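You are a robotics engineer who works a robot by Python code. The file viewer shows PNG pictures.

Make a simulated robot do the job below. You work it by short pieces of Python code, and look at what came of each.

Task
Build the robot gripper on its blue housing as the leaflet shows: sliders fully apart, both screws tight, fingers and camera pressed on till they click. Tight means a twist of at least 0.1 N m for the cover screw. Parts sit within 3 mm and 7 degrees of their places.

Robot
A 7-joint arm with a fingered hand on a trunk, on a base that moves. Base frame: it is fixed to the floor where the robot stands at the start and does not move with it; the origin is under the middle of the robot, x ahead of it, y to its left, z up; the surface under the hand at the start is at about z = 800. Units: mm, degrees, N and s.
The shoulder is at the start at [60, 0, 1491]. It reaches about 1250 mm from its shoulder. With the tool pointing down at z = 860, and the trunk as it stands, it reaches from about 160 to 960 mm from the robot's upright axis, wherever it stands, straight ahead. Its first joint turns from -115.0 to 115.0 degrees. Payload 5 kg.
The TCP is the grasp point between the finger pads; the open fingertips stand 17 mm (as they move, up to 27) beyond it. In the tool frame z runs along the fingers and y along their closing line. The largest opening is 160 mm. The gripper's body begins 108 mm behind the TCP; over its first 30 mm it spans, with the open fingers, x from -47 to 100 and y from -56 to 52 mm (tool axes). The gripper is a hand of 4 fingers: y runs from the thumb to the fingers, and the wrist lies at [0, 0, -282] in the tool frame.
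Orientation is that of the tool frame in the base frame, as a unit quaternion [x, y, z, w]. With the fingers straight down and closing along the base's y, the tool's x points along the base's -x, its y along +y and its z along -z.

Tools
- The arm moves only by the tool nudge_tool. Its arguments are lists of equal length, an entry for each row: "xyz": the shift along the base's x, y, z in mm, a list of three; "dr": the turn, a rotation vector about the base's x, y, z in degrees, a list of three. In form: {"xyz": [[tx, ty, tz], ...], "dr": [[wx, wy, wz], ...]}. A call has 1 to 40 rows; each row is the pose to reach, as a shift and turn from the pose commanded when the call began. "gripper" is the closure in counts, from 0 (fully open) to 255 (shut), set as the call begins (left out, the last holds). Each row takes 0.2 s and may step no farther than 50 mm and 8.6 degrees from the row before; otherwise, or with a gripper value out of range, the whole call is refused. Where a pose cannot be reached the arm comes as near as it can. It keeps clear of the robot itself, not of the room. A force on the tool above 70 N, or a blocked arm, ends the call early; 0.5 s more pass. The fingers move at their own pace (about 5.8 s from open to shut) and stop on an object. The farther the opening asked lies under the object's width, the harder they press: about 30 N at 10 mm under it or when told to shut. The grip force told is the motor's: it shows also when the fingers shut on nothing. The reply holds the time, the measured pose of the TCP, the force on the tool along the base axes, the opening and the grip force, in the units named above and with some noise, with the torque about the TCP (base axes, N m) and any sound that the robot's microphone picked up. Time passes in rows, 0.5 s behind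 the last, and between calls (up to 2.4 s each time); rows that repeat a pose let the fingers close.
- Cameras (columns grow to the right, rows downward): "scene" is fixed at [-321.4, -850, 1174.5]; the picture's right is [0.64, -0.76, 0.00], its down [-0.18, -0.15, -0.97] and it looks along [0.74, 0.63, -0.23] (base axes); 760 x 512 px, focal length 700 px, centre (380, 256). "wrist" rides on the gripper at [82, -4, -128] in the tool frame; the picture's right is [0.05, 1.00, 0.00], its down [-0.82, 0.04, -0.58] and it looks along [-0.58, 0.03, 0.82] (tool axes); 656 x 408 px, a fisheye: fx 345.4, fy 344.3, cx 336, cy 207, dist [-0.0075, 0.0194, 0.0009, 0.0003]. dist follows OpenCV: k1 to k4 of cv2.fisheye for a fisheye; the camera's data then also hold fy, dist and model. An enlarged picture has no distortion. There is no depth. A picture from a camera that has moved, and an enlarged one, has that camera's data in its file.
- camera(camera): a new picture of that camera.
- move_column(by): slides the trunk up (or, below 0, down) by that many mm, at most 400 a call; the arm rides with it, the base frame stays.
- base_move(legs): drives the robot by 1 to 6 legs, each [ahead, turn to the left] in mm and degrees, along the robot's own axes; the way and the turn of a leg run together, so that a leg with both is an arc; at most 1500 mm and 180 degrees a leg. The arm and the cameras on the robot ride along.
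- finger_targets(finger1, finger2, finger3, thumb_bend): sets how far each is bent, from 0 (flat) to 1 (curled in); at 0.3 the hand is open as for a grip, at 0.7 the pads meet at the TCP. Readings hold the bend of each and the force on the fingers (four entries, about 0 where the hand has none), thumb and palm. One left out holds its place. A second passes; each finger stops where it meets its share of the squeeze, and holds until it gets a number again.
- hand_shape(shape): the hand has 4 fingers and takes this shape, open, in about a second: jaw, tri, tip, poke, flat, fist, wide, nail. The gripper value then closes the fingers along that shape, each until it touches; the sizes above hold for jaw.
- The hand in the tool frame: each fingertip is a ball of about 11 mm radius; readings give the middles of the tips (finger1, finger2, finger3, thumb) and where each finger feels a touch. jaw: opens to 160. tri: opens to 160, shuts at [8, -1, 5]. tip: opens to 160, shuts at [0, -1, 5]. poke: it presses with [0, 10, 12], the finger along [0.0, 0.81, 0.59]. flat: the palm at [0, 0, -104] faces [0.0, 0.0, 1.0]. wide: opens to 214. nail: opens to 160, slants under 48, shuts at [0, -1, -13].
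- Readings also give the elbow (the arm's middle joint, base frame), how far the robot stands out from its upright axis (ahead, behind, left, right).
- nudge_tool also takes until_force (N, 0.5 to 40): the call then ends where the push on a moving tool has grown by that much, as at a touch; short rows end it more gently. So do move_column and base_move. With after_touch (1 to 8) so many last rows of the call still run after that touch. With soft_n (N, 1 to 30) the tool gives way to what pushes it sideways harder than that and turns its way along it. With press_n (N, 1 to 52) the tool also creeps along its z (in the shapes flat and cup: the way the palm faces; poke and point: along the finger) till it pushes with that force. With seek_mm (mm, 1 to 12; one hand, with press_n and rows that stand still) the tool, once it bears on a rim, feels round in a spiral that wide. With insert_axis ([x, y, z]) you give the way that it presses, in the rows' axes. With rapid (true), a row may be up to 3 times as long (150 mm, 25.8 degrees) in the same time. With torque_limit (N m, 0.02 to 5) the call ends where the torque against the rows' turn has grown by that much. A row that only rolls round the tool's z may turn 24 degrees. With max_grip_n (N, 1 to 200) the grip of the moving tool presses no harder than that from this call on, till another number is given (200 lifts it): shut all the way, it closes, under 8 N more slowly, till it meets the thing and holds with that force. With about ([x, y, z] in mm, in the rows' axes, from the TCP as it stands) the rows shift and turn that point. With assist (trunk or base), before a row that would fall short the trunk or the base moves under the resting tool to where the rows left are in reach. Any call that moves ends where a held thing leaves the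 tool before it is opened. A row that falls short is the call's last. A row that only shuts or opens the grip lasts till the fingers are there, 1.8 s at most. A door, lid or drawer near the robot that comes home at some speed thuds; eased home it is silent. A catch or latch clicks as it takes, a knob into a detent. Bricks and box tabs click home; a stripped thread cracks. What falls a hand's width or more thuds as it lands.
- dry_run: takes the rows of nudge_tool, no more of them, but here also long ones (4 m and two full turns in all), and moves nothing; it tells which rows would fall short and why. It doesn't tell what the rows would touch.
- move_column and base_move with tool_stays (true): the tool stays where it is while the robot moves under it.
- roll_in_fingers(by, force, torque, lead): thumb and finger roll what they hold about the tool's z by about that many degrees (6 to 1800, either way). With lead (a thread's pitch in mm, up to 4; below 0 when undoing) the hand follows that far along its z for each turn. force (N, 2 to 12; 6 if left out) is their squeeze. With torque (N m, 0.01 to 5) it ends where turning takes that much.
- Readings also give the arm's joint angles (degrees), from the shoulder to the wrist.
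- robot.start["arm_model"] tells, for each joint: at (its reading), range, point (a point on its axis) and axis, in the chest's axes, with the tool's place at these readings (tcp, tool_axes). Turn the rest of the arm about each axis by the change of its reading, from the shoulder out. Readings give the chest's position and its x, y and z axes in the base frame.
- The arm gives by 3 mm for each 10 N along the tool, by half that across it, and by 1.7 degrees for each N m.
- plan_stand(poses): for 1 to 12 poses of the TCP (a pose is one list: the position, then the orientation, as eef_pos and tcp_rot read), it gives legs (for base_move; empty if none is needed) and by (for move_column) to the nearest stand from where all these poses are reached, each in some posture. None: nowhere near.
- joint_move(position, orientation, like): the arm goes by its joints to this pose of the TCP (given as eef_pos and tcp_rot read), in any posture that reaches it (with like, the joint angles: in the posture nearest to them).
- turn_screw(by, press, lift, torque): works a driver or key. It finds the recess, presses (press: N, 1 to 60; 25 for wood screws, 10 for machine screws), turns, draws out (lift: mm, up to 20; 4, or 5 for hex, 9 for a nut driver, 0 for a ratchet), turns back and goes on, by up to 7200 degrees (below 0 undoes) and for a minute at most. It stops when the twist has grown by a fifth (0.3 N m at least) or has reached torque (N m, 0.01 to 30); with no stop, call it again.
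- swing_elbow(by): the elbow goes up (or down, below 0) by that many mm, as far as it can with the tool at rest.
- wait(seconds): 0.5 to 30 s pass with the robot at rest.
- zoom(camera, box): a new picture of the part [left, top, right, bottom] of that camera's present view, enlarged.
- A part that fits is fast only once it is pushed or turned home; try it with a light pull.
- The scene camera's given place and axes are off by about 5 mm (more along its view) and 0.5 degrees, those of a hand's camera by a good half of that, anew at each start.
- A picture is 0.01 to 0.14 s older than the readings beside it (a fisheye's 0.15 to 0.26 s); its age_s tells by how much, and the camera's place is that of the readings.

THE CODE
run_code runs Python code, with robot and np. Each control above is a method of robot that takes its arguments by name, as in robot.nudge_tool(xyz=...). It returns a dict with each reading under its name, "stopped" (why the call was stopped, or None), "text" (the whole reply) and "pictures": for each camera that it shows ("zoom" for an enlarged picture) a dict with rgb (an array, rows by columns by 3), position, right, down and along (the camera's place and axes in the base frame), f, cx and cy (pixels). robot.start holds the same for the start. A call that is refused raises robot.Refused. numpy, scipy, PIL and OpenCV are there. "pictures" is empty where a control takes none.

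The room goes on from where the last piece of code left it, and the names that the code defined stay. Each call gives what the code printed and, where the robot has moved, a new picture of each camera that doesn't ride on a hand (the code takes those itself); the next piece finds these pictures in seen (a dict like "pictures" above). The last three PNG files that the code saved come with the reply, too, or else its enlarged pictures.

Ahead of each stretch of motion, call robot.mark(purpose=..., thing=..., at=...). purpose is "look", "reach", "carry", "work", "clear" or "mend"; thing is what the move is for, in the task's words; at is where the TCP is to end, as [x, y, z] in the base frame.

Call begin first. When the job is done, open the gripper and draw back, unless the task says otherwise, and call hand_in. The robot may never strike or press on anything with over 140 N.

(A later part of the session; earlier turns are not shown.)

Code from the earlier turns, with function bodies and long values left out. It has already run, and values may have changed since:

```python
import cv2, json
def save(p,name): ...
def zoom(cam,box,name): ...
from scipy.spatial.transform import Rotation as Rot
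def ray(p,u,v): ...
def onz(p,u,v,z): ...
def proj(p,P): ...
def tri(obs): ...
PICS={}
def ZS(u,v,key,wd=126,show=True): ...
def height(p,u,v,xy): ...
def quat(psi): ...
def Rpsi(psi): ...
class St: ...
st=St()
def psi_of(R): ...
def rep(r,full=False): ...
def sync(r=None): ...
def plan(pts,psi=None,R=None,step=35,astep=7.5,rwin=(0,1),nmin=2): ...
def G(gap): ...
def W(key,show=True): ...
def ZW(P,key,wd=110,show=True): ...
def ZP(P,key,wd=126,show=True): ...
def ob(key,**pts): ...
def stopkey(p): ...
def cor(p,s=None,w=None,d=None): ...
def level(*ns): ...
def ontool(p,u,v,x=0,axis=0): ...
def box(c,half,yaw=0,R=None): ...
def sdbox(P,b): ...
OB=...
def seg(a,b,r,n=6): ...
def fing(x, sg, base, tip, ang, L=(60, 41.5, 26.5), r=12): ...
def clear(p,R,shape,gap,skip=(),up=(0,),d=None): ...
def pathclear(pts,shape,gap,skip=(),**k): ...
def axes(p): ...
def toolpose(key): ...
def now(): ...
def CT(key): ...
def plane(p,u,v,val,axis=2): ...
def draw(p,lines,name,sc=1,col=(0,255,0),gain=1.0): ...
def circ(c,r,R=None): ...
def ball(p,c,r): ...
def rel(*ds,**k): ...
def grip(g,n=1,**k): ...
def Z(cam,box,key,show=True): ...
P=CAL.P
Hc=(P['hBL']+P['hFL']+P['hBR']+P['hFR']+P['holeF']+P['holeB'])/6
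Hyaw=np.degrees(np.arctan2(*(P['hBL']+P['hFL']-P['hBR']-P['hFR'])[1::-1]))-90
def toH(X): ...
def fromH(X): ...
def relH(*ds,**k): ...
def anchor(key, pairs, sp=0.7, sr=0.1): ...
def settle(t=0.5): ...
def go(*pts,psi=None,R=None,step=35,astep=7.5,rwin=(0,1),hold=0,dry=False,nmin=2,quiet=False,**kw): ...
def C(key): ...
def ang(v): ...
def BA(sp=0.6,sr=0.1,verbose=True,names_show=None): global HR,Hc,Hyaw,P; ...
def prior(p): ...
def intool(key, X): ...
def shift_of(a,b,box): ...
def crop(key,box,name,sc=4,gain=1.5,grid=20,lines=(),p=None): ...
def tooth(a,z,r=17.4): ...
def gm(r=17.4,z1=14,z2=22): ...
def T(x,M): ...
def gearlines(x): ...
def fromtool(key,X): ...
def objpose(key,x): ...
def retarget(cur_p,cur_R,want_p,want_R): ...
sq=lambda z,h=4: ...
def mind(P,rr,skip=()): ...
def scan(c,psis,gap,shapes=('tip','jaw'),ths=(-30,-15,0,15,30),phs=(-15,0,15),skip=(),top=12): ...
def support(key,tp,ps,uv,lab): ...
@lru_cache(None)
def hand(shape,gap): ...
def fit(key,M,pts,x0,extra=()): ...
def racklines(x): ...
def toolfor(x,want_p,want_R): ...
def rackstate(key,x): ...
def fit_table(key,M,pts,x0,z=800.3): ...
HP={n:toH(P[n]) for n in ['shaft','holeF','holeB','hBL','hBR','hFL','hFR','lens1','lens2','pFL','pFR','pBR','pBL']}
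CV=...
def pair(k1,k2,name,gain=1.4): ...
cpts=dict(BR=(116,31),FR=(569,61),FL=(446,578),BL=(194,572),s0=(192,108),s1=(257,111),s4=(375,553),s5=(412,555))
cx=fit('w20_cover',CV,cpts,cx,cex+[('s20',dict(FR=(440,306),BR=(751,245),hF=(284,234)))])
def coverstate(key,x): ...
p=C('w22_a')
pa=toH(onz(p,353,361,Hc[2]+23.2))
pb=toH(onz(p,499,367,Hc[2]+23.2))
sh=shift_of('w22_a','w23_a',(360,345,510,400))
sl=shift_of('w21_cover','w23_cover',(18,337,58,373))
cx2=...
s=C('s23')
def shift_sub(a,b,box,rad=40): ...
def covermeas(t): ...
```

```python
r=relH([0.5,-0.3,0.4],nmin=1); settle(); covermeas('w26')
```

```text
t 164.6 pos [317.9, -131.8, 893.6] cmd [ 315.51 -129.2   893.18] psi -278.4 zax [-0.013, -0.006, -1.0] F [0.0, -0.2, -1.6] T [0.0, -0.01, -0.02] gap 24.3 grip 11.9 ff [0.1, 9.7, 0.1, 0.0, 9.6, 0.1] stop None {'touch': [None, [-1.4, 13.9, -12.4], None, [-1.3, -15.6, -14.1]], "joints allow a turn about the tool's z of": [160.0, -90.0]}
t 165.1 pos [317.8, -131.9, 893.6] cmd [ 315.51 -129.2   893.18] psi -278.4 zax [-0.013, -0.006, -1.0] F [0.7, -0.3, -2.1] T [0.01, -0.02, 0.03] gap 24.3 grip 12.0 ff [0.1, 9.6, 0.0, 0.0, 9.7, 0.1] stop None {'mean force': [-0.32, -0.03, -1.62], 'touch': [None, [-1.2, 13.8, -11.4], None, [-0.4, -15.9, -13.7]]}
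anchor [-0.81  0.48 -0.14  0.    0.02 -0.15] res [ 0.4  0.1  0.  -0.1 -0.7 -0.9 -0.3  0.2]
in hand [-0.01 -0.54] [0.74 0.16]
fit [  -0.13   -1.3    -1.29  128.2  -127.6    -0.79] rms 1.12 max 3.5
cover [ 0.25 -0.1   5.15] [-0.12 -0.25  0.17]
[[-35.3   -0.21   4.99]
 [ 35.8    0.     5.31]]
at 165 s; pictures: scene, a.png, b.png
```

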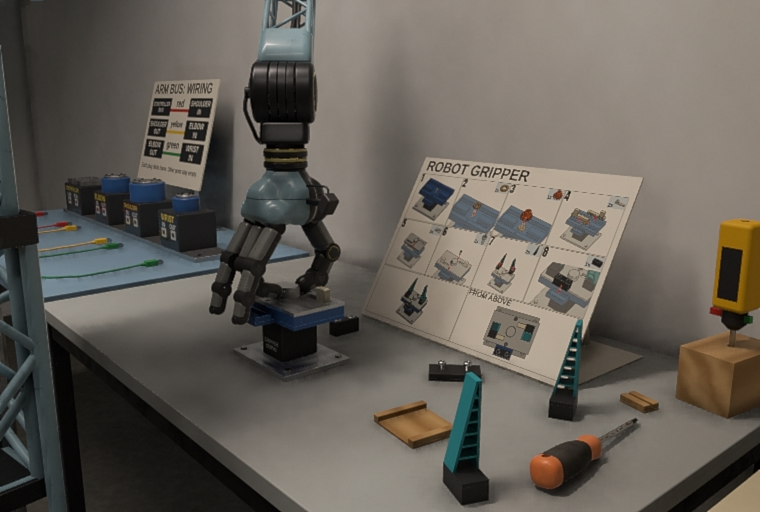

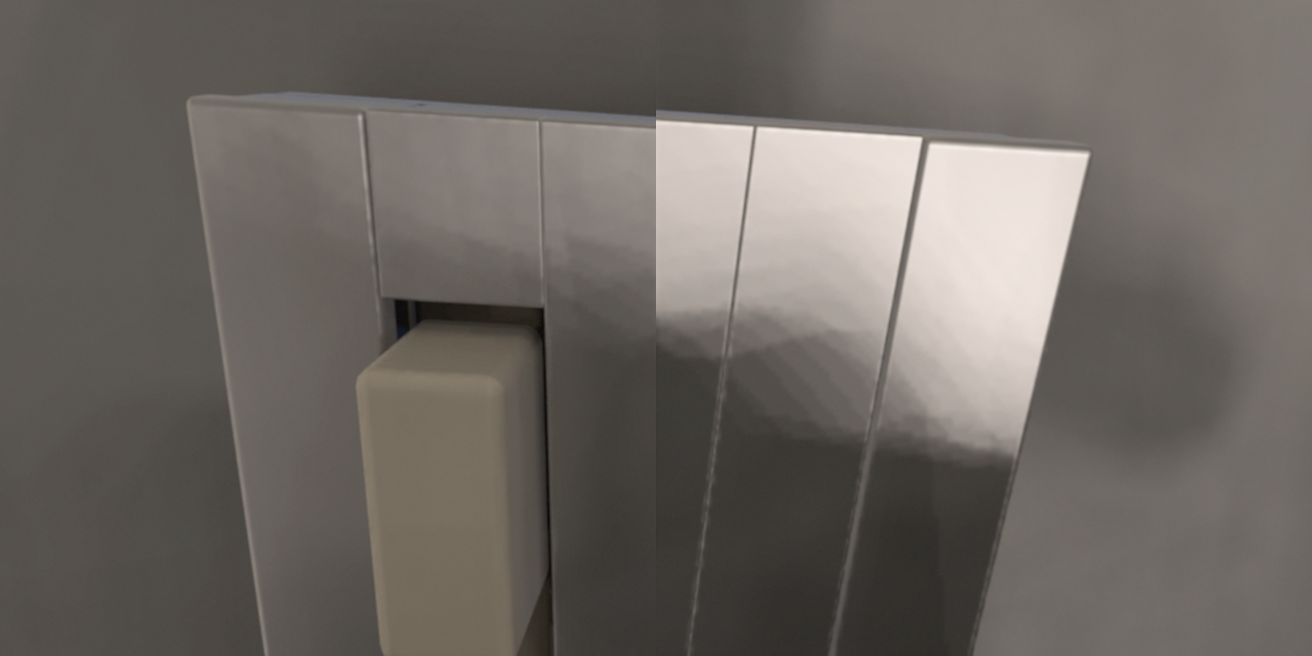

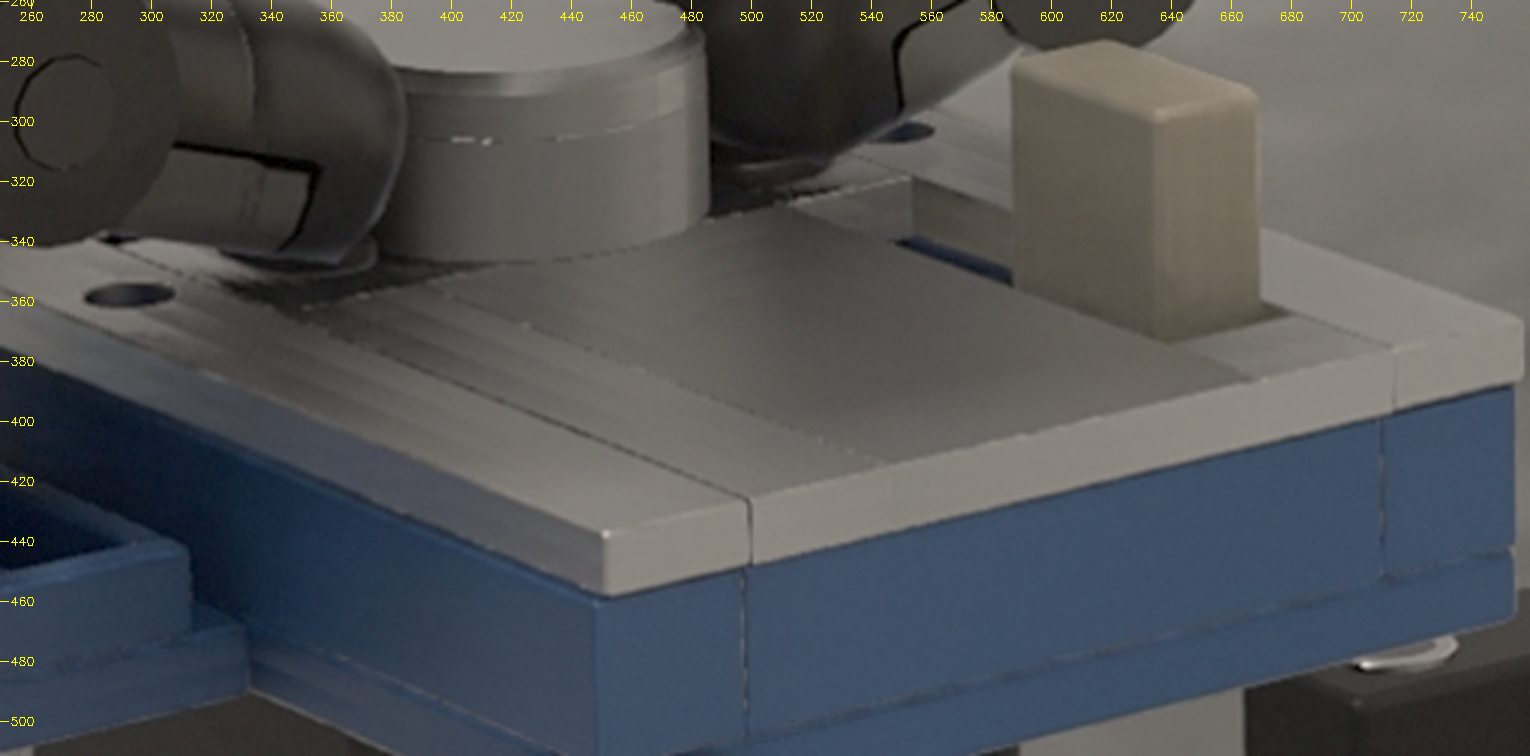

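```python
robot.mark(purpose='clear',thing='cover',at=[316,-129,955])
r=grip(G(34))
r=rel([0,0,62],step=14)
settle(); ZW([330,140],'w27_cover',280); ZW(fromH([35.5,0,5]),'w27_b',50,False); ZW(fromH([-35.5,0,5]),'w27_f',50,False); pair('w27_b','w27_f','a.png'); ZP(fromH([0,0,15]),'s27')
```

```text
t 166.6 pos [317.9, -131.7, 893.5] cmd [ 315.51 -129.2   893.18] psi -278.4 zax [-0.013, -0.006, -1.0] F [-0.4, -0.3, -0.9] T [-0.04, 0.02, -0.03] gap 33.6 grip 0.0 ff [0.0, 0.0, 0.0, 0.1, 0.0, 0.1] stop None {'mean force': [0.24, 0.1, 0.1], "joints allow a turn about the tool's z of": [160.0, -90.0]}
[[29.0, 113.7, -6.5], [-0.3, 26.9, -11.7], [-29.5, 113.4, -6.1], [0.4, -29.7, -14.9]]
t 168.5 pos [316.4, -130.1, 954.7] cmd [ 315.51 -129.2   955.18] psi -278.4 zax [-0.013, -0.006, -1.0] F [-0.7, 0.4, 0.1] T [0.03, -0.01, 0.01] gap 33.6 grip 0.0 ff [0.0, 0.0, 0.0, 0.1, 0.0, 0.0] stop None {"joints allow a turn about the tool's z of": [170.0, -120.0]}
t 169.0 pos [316.4, -130.0, 954.6] cmd [ 315.51 -129.2   955.18] psi -278.4 zax [-0.013, -0.006, -1.0] F [-0.3, 0.0, 0.1] T [-0.03, 0.0, 0.02] gap 33.6 grip 0.1 ff [0.1, 0.1, 0.0, 0.0, 0.1, 0.0] stop None {'mean force': [-0.02, 0.01, -0.19]}
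at 169 s; pictures: scene, w27_cover.png, a.png, s27.png
```

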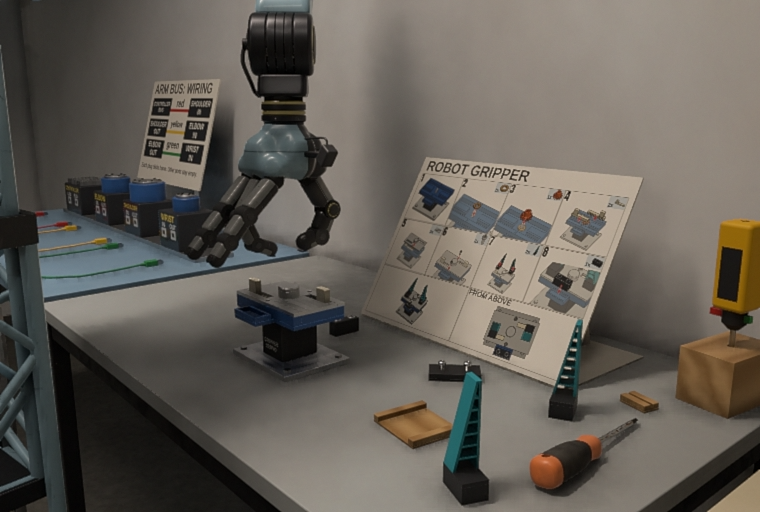

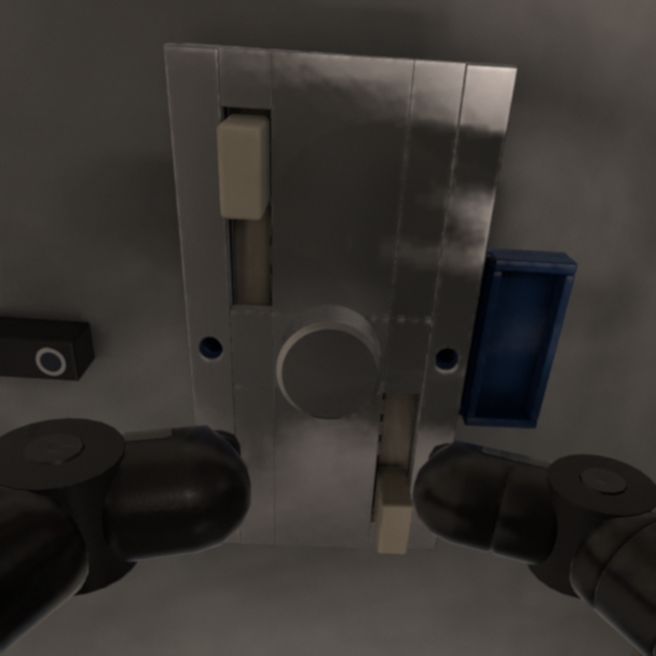

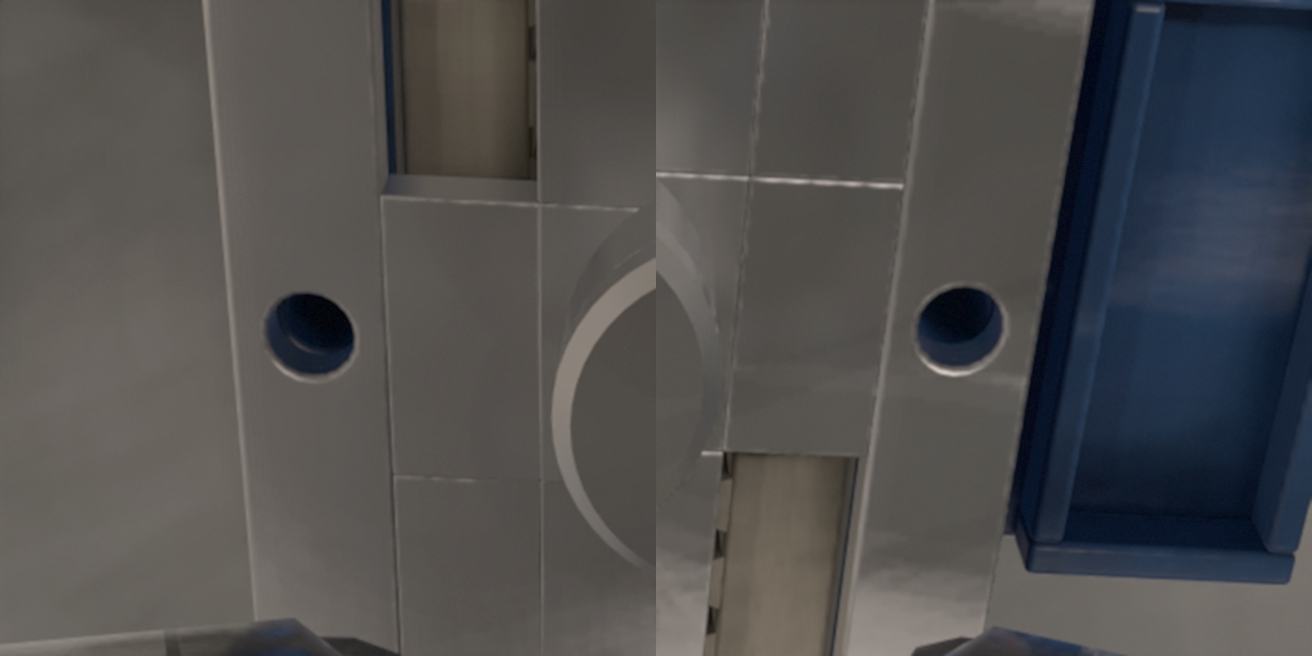

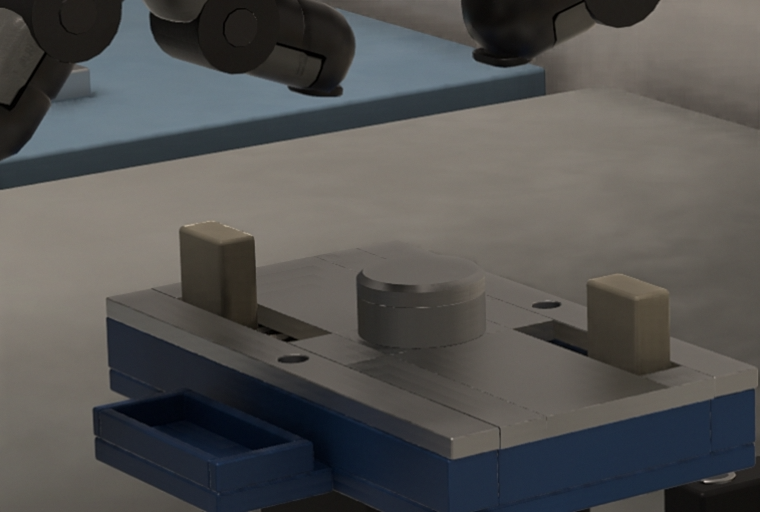

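```python
OB['cover']=box([264,-402,805],[42,45,6],-17); OB['housing']=box(fromH([0,0,-7]),[42,75,12],Hyaw)
dyaw=ang(P['patchTL']+P['patchBL']-P['patchTR']-P['patchBR'])-90; dc=P['cross'].copy(); print(dyaw,dc,(P['patchTL']+P['patchTR']-P['patchBL']-P['patchBR'])/2)
psD=dyaw-270; pg=np.r_[dc[:2],955]-Rpsi(psD).apply([0,-1,0]); pre=pg+[0,0,110]
pts=[[390,-330,1020],[480,-560,1075],[550,-635,1078],pre-[0.5,-1,0]]
print(clear(pg,Rpsi(psD),'jaw',58,skip=('driver',),up=range(0,110,10)),pathclear(pts,'jaw',58,psi=psD),pathclear(pts[:2],'jaw',160,psi=psD))
robot.mark(purpose='reach',thing='electric driver',at=[float(v) for v in np.round(pg)])
r=robot.hand_shape(shape='jaw'); rep(r)
r=go(*pts,psi=psD,step=28,gripper=G(58),max_grip_n=200)
settle(); W('w28'); ZW([330,150],'w28_driver',160); ZP([570,-640,1020],'s28',200); print(st.last['fingertips'],st.last['joint angles'],st.last['elbow'])
```

```text
-16.108649646372285 [ 578.65 -647.45 1026.64] [ 0.25  0.5  64.05]
[('wall', 23), ('bar', 39), ('block', 68), ('leaflet', 78)] [('wall', 24), ('driver', 26), ('post1', 31), ('housing', 44)] [('leaflet', 41), ('driver', 44), ('housing', 63), ('post1', 64)]
t 169.9 pos [316.4, -130.0, 954.5] cmd [ 315.51 -129.2   955.18] psi -278.4 zax [-0.013, -0.006, -1.0] F [0.9, -0.3, 0.3] T [0.04, 0.03, 0.01] gap 159.4 grip 0.1 ff [0.1, 0.0, 0.0, 0.1, 0.0, 0.0] stop None {}
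t 175.5 pos [577.8, -648.3, 1065.8] cmd [ 577.19 -646.17 1065.  ] psi -285.7 zax [-0.0, -0.003, -1.0] F [0.3, -0.4, 0.1] T [0.03, -0.03, -0.01] gap 57.6 grip 0.2 ff [0.1, 0.0, 0.0, 0.1, 0.1, 0.0] stop None {"joints allow a turn about the tool's z of": [60.0, -340.0]}
t 176.0 pos [577.9, -648.5, 1065.6] cmd [ 577.19 -646.17 1065.  ] psi -285.7 zax [-0.001, -0.006, -1.0] F [1.0, -0.4, 0.5] T [0.0, -0.02, 0.0] gap 57.6 grip 0.0 ff [0.1, 0.0, 0.0, 0.0, 0.0, 0.0] stop None {'mean force': [0.03, 0.22, 0.21]}
[[30.2, 38.5, 6.8], [-0.1, 38.8, 5.5], [-29.3, 39.6, 5.7], [0.5, -42.0, 3.6]] [23.1, 82.5, -58.7, 68.9, 70.1, 64.2, 110.5] [502.0, -228.4, 1532.6]
at 176 s; pictures: scene, w28.png, w28_driver.png, s28.png
```

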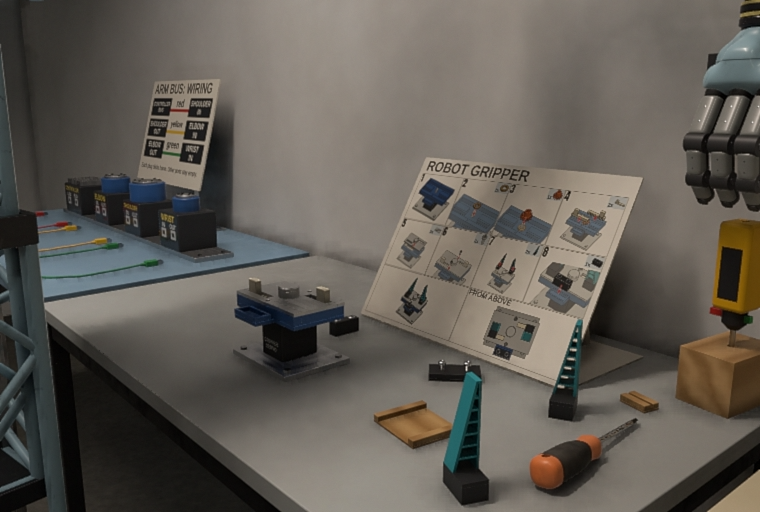

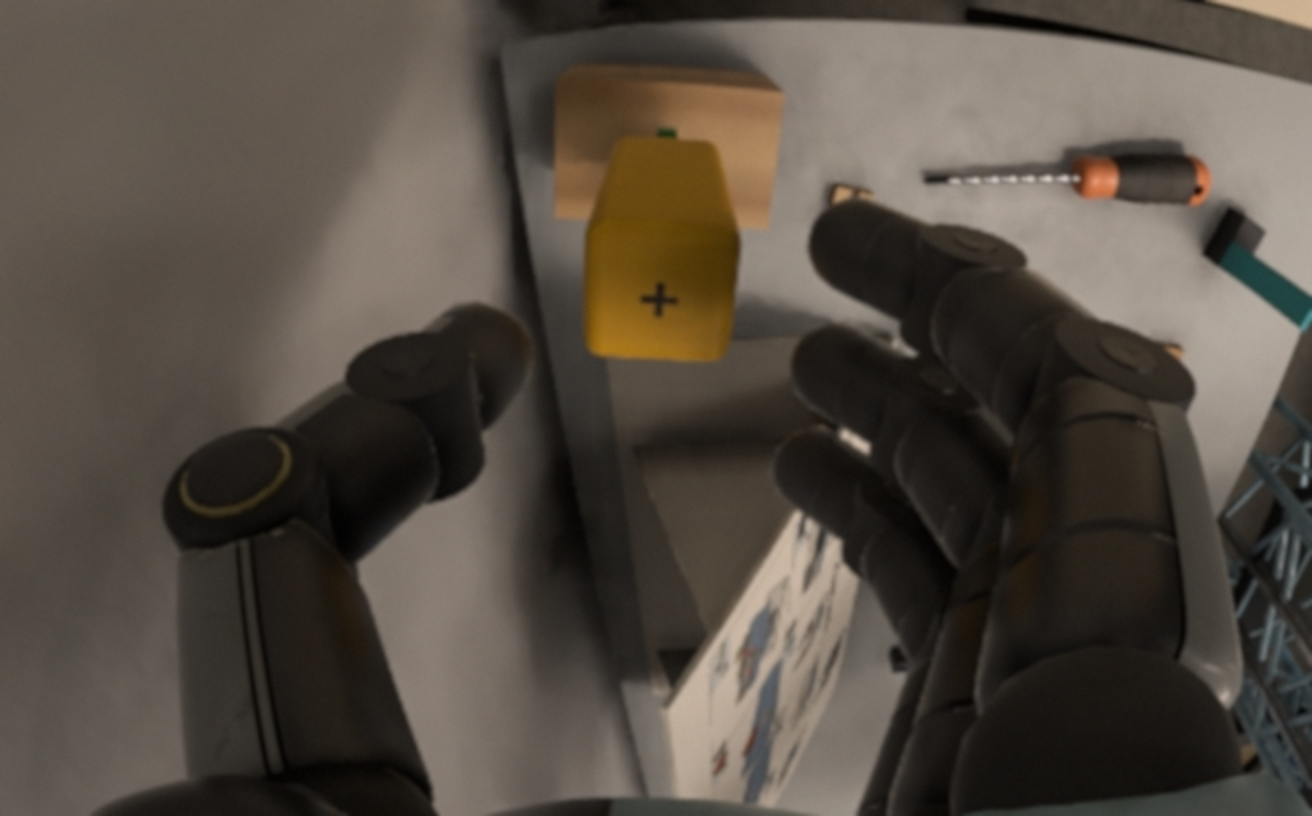

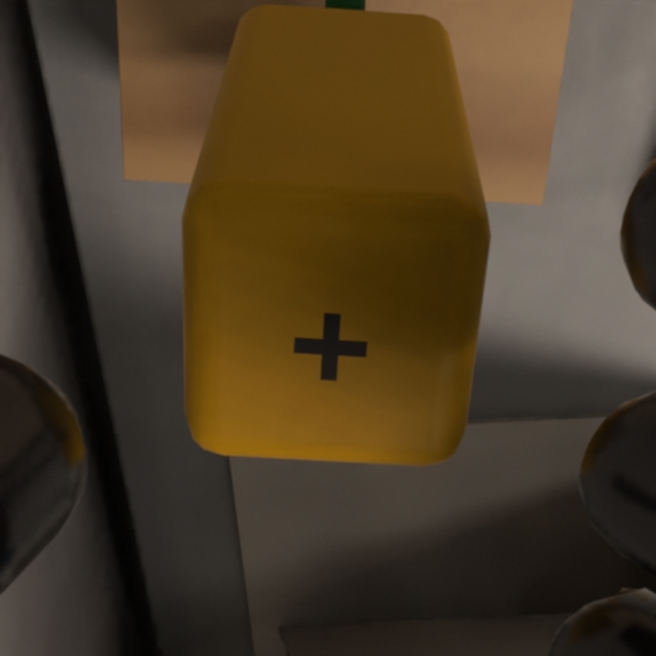

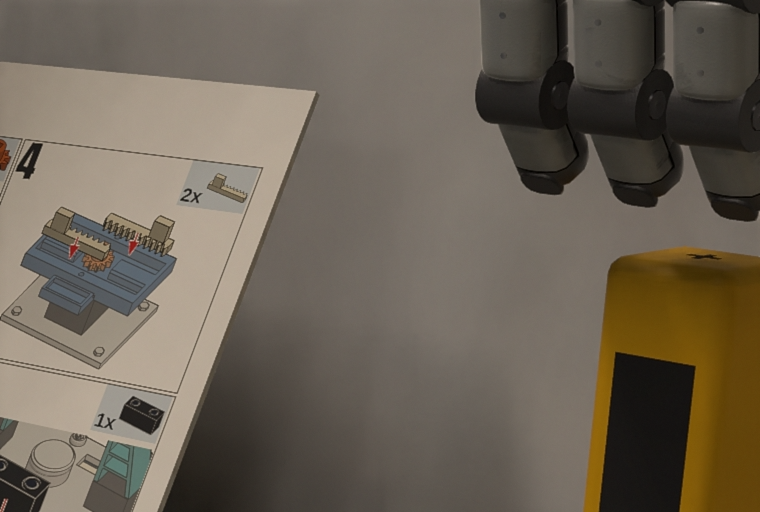

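```python
p=C('w28_driver'); c=onz(p,330.5,347,dc[2]); q=intool('w28_driver',c); print(c,q)
print('sides',intool('w28_driver',[onz(p,*a,dc[2]-5) for a in [(183,300),(479,330),(328,461)]]),'cross yaw',ang(onz(p,294,345,dc[2])-onz(p,367,350,dc[2])))
ZW([335,70],'w28_block',130,False)
d=st.R.apply([q[0],q[1]+1,0])
r=rel([d[0],d[1],-20],[d[0],d[1],-112],step=14)
settle(); W('w29'); ZP([570,-640,940],'s29',200)
```

```text
[ 578.84 -647.39 1026.64] [-0.1  -1.52 38.4 ]
sides [[  3.59 -22.33  43.42]
 [  1.16  19.35  43.41]
 [-21.38  -1.14  43.31]] cross yaw -17.17176314857953
t 178.7 pos [580.1, -646.7, 955.0] cmd [ 577.72 -646.22  953.  ] psi -285.7 zax [-0.001, -0.006, -1.0] F [0.1, -0.3, -0.2] T [0.02, 0.01, -0.01] gap 57.6 grip 0.1 ff [0.0, 0.0, 0.1, 0.1, 0.0, 0.0] stop None {"joints allow a turn about the tool's z of": [60.0, -340.0]}
t 179.2 pos [579.9, -646.9, 954.9] cmd [ 577.72 -646.22  953.  ] psi -285.7 zax [-0.001, -0.006, -1.0] F [0.0, 0.3, 0.9] T [0.0, -0.03, 0.01] gap 57.6 grip 0.0 ff [0.1, 0.0, 0.1, 0.0, 0.0, 0.0] stop None {'mean force': [-0.18, 0.06, -0.18]}
at 179 s; pictures: scene, w29.png, s29.png
```

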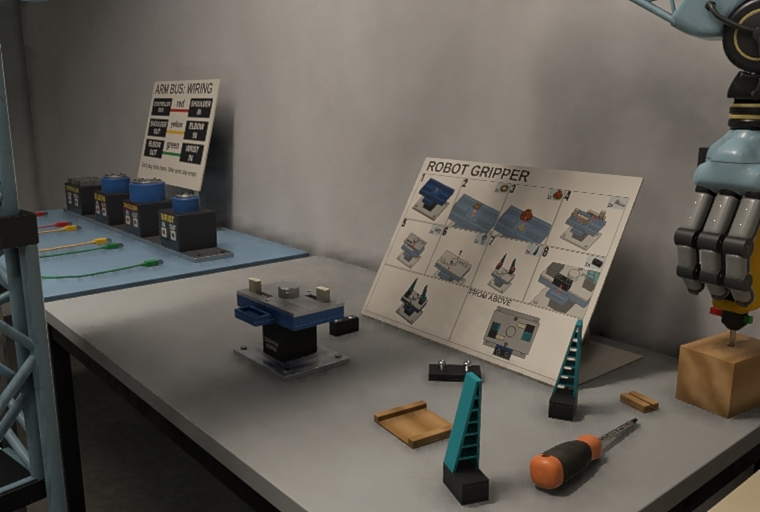

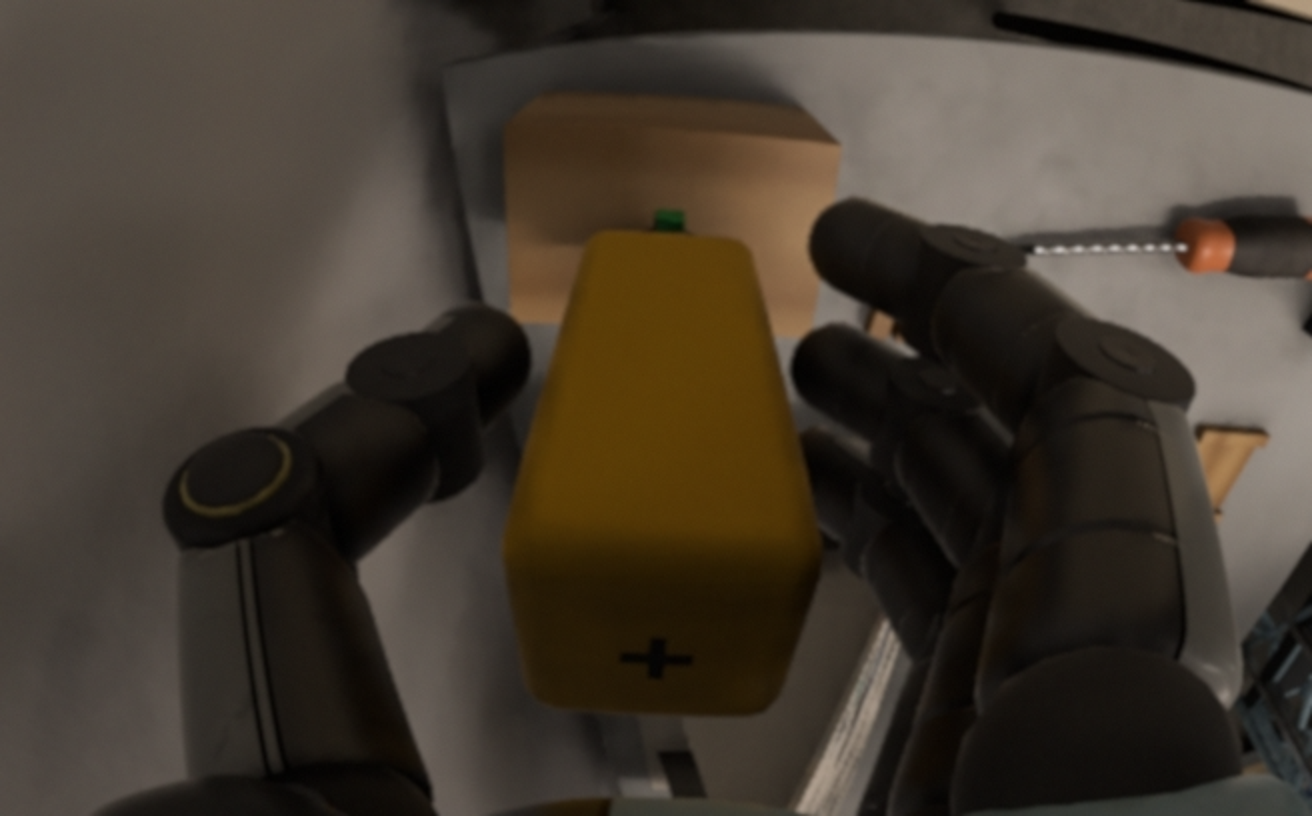

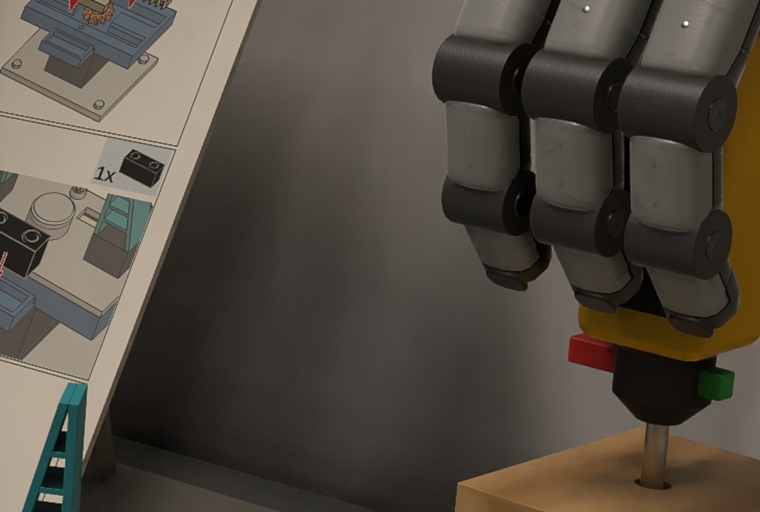

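```python
q=intool('w29',onz(C('w29'),328.2,329,dc[2])); print(q)
DRV_GRIP=(st.p.copy(),st.R,st.psi)
if abs(q[0])<1.5:
    r=grip(255,max_grip_n=200); settle(); print(st.last['fingertips']); W('w30'); ZP([570,-640,940],'s30',200)
```

```text
Traceback (most recent call last):
  File "code114", line 2, in <module>
    q=intool('w29',onz(C('w29'),328.2,329,dc[2])); print(q)
                       ~^^^^^^^
  File "code45", line 5, in C
    if p['cam']=='wrist' and stopkey(p) not in CAL.d: return cor(p,d={stopkey(p):prior(p)})
                                                                                 ~~~~~^^^
  File "code47", line 40, in prior
    c,R=CMD[k] if k in CMD else (p['cmd'],p['cmdR'])
                                 ~^^^^^^^
KeyError: 'cmd'
at 179 s; pictures: none, as the robot has not moved
```

```python
_W=W
def W(key,show=True):
    p=_W(key,show); p['cmd']=st.p.copy(); p['cmdR']=st.R; return p
W('w29',False)
q=intool('w29',onz(C('w29'),328.2,329,dc[2])); print(q)
DRV_GRIP=(st.p.copy(),st.R,st.psi)
if abs(q[0])<1.5:
    r=grip(255,max_grip_n=200); settle(); print(st.last['fingertips']); W('w30'); ZP([570,-640,940],'s30',200)
```

```text
[  0.85  -0.26 -72.79]
t 182.7 pos [580.2, -646.9, 951.8] cmd [ 577.72 -646.22  953.  ] psi -285.7 zax [-0.001, -0.006, -1.0] F [1.4, 0.3, -0.7] T [-0.03, -0.05, 0.0] gap 22.6 grip 29.3 ff [5.8, 13.9, 5.0, 0.0, 23.5, 0.0] stop None {'mean force': [0.23, -0.2, -0.05], 'touch': [[21.3, 22.0, -11.3], [-0.5, 24.1, 6.0], [-20.5, 21.2, -11.4], [0.1, -18.6, 3.4]], "joints allow a turn about the tool's z of": [60.0, -340.0]}
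[[30.1, 3.2, 3.7], [0.2, 32.3, 5.4], [-29.7, 3.1, 3.9], [-0.1, -27.1, 2.3]]
t 183.2 pos [580.3, -646.8, 951.8] cmd [ 577.72 -646.22  953.  ] psi -285.9 zax [-0.001, -0.006, -1.0] F [0.9, -0.6, -1.9] T [-0.04, -0.01, 0.02] gap 22.6 grip 30.1 ff [5.8, 14.2, 5.1, 0.0, 23.5, 0.0] stop None {'mean force': [0.95, -0.66, -1.56], 'touch': [[21.0, 22.1, -11.0], [0.4, 23.5, 5.6], [-20.9, 21.3, -10.7], [-0.1, -17.7, 3.1]]}
[[30.1, 3.2, 3.7], [0.2, 32.3, 5.4], [-29.7, 3.1, 3.9], [-0.1, -27.1, 2.3]]
at 183 s; pictures: scene, w30.png, s30.png
```

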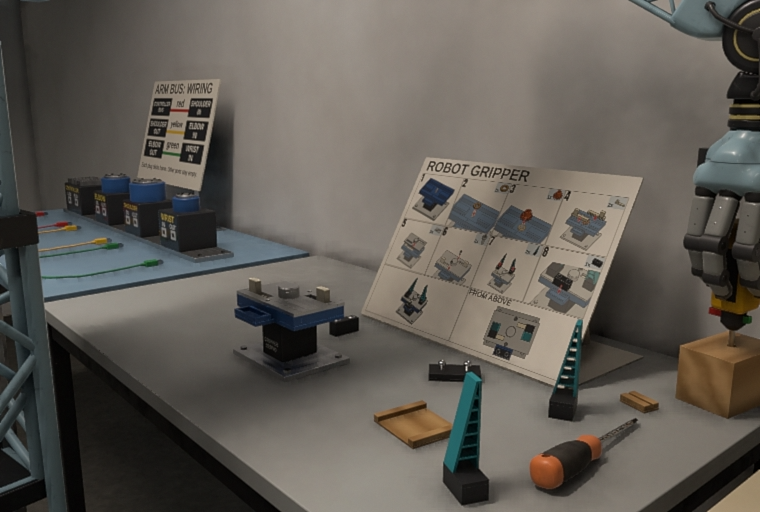

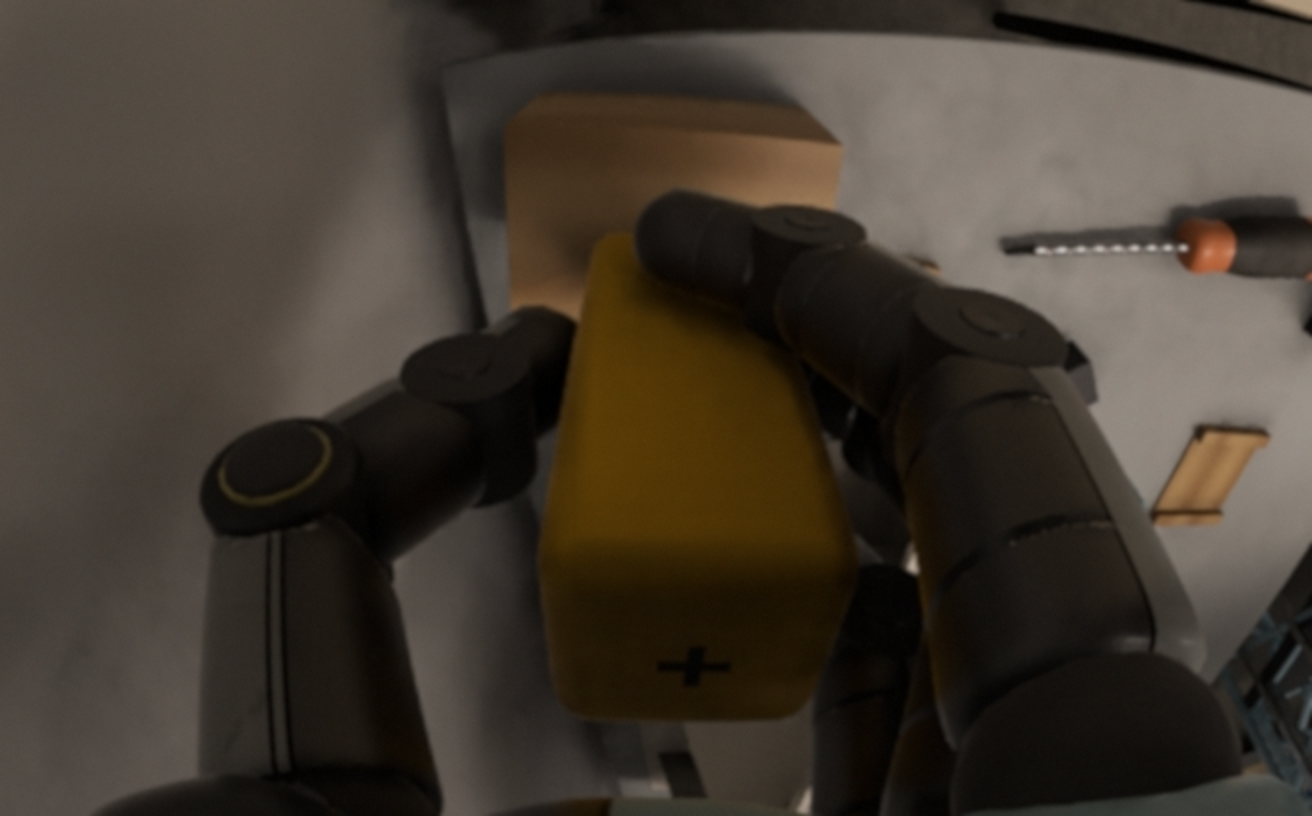

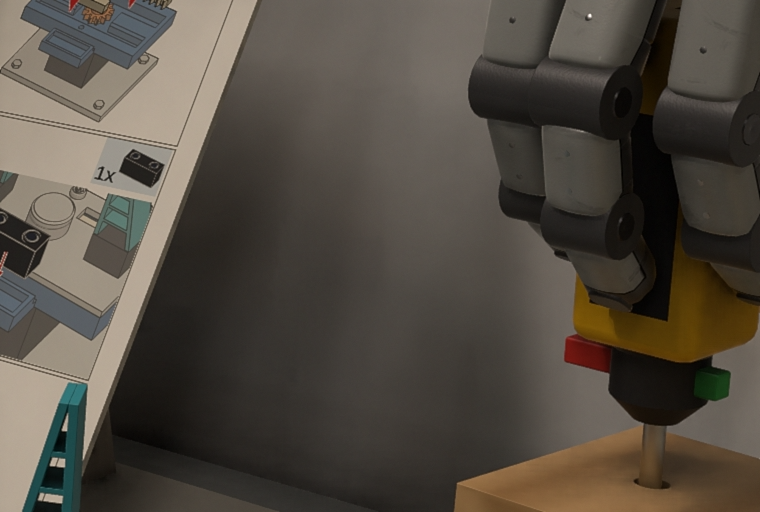

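```python
robot.mark(purpose='carry',thing='electric driver',at=[424,-363,965])
r=rel([0,0,85],step=10)
settle(); W('w31'); ZP([570,-640,930],'s31',200); print(st.last['fingertips'])
```

```text
t 186.6 pos [578.0, -648.5, 1038.0] cmd [ 577.72 -646.22 1038.  ] psi -285.9 zax [-0.002, -0.004, -1.0] F [0.5, 0.2, -3.4] T [-0.04, 0.01, 0.0] gap 21.8 grip 30.3 ff [5.9, 17.0, 4.9, 0.0, 23.3, 0.1] stop None {'touch': [[21.1, 21.9, -10.3], [-0.1, 25.2, 6.1], [-20.9, 22.5, -12.3], [-0.4, -17.3, 3.3]], "joints allow a turn about the tool's z of": [60.0, -340.0]}
t 187.1 pos [577.1, -647.3, 1037.4] cmd [ 577.72 -646.22 1038.  ] psi -285.9 zax [-0.001, -0.006, -1.0] F [0.4, -0.3, -2.6] T [0.02, 0.0, -0.01] gap 21.4 grip 30.1 ff [5.7, 17.6, 5.0, 0.0, 23.1, 0.1] stop None {'mean force': [-0.02, -0.54, -2.86], 'touch': [[20.9, 22.0, -10.9], [0.2, 24.5, 6.2], [-20.7, 22.4, -11.0], [0.7, -16.8, 2.9]]}
[[29.2, 4.1, 4.3], [0.2, 32.3, 5.4], [-30.5, 5.7, 5.0], [-0.1, -27.1, 2.3]]
at 187 s; pictures: scene, w31.png, s31.png
```

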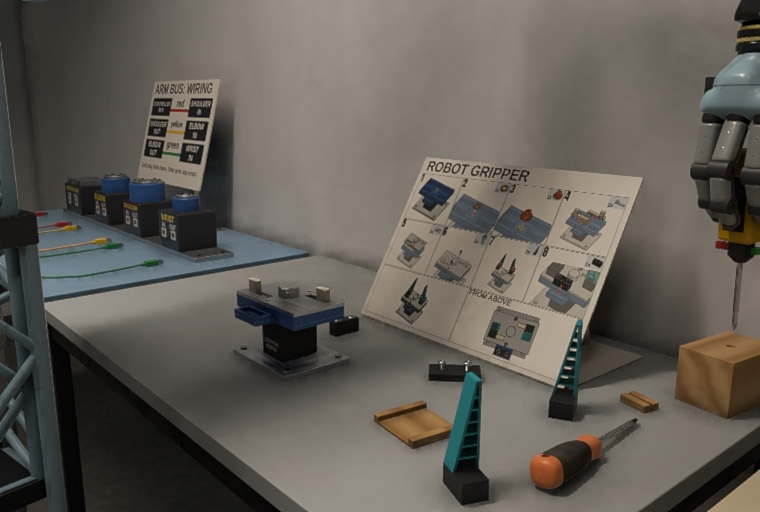

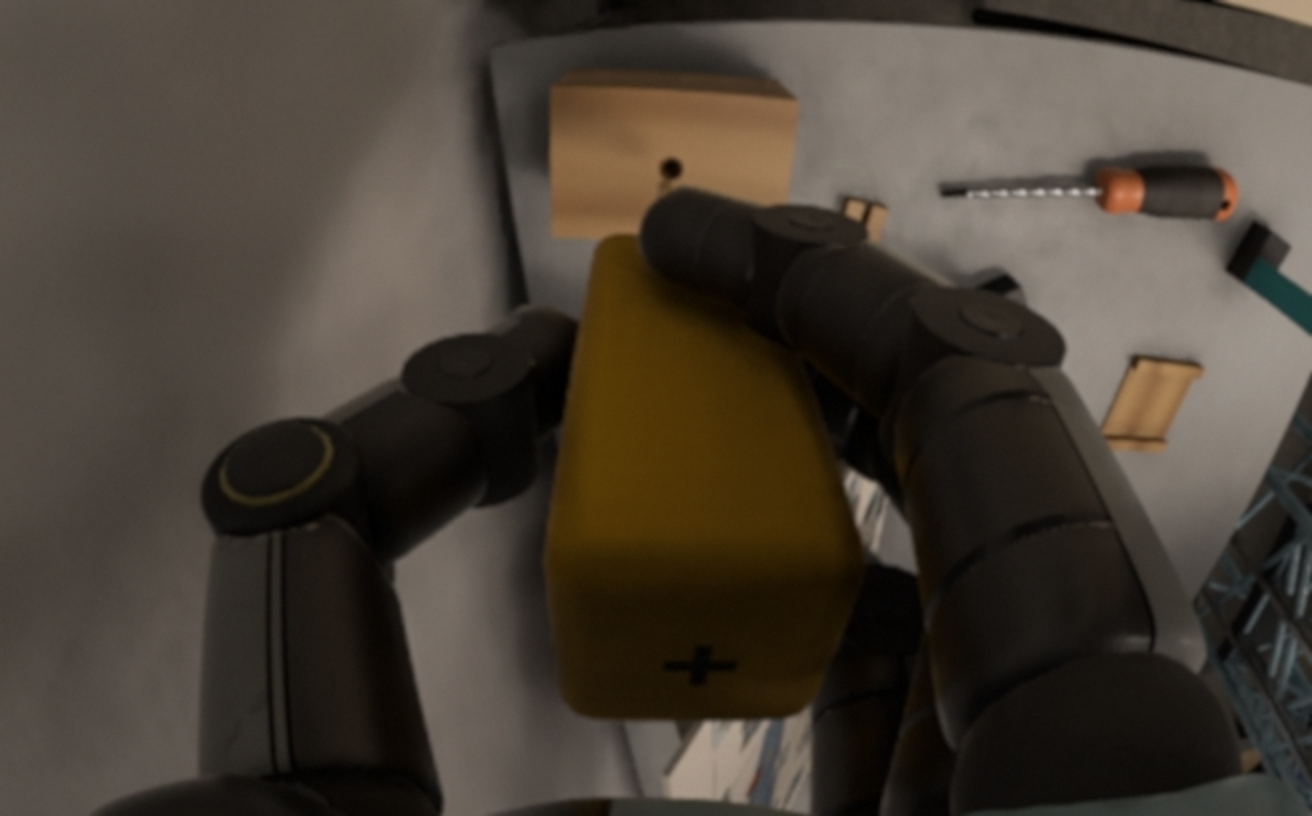

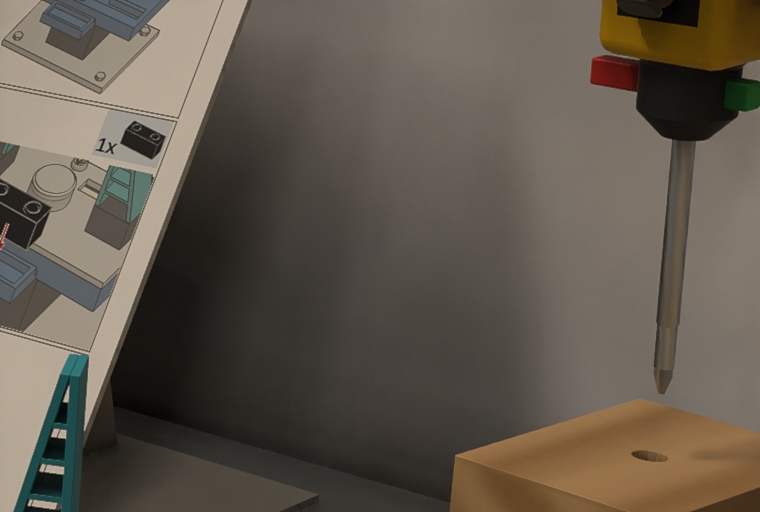

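```python
ZW([335,90],'w31_tip',40,False); ZW([350,332],'w31_top',100,False); pair('w31_tip','w31_top','a.png'); ZP([578,-648,925],'s31_tip'); crop('w31_tip',(248,248,408,408),'b.png',sc=5)
```

```text
at 187 s; pictures: a.png, s31_tip.png, b.png
```

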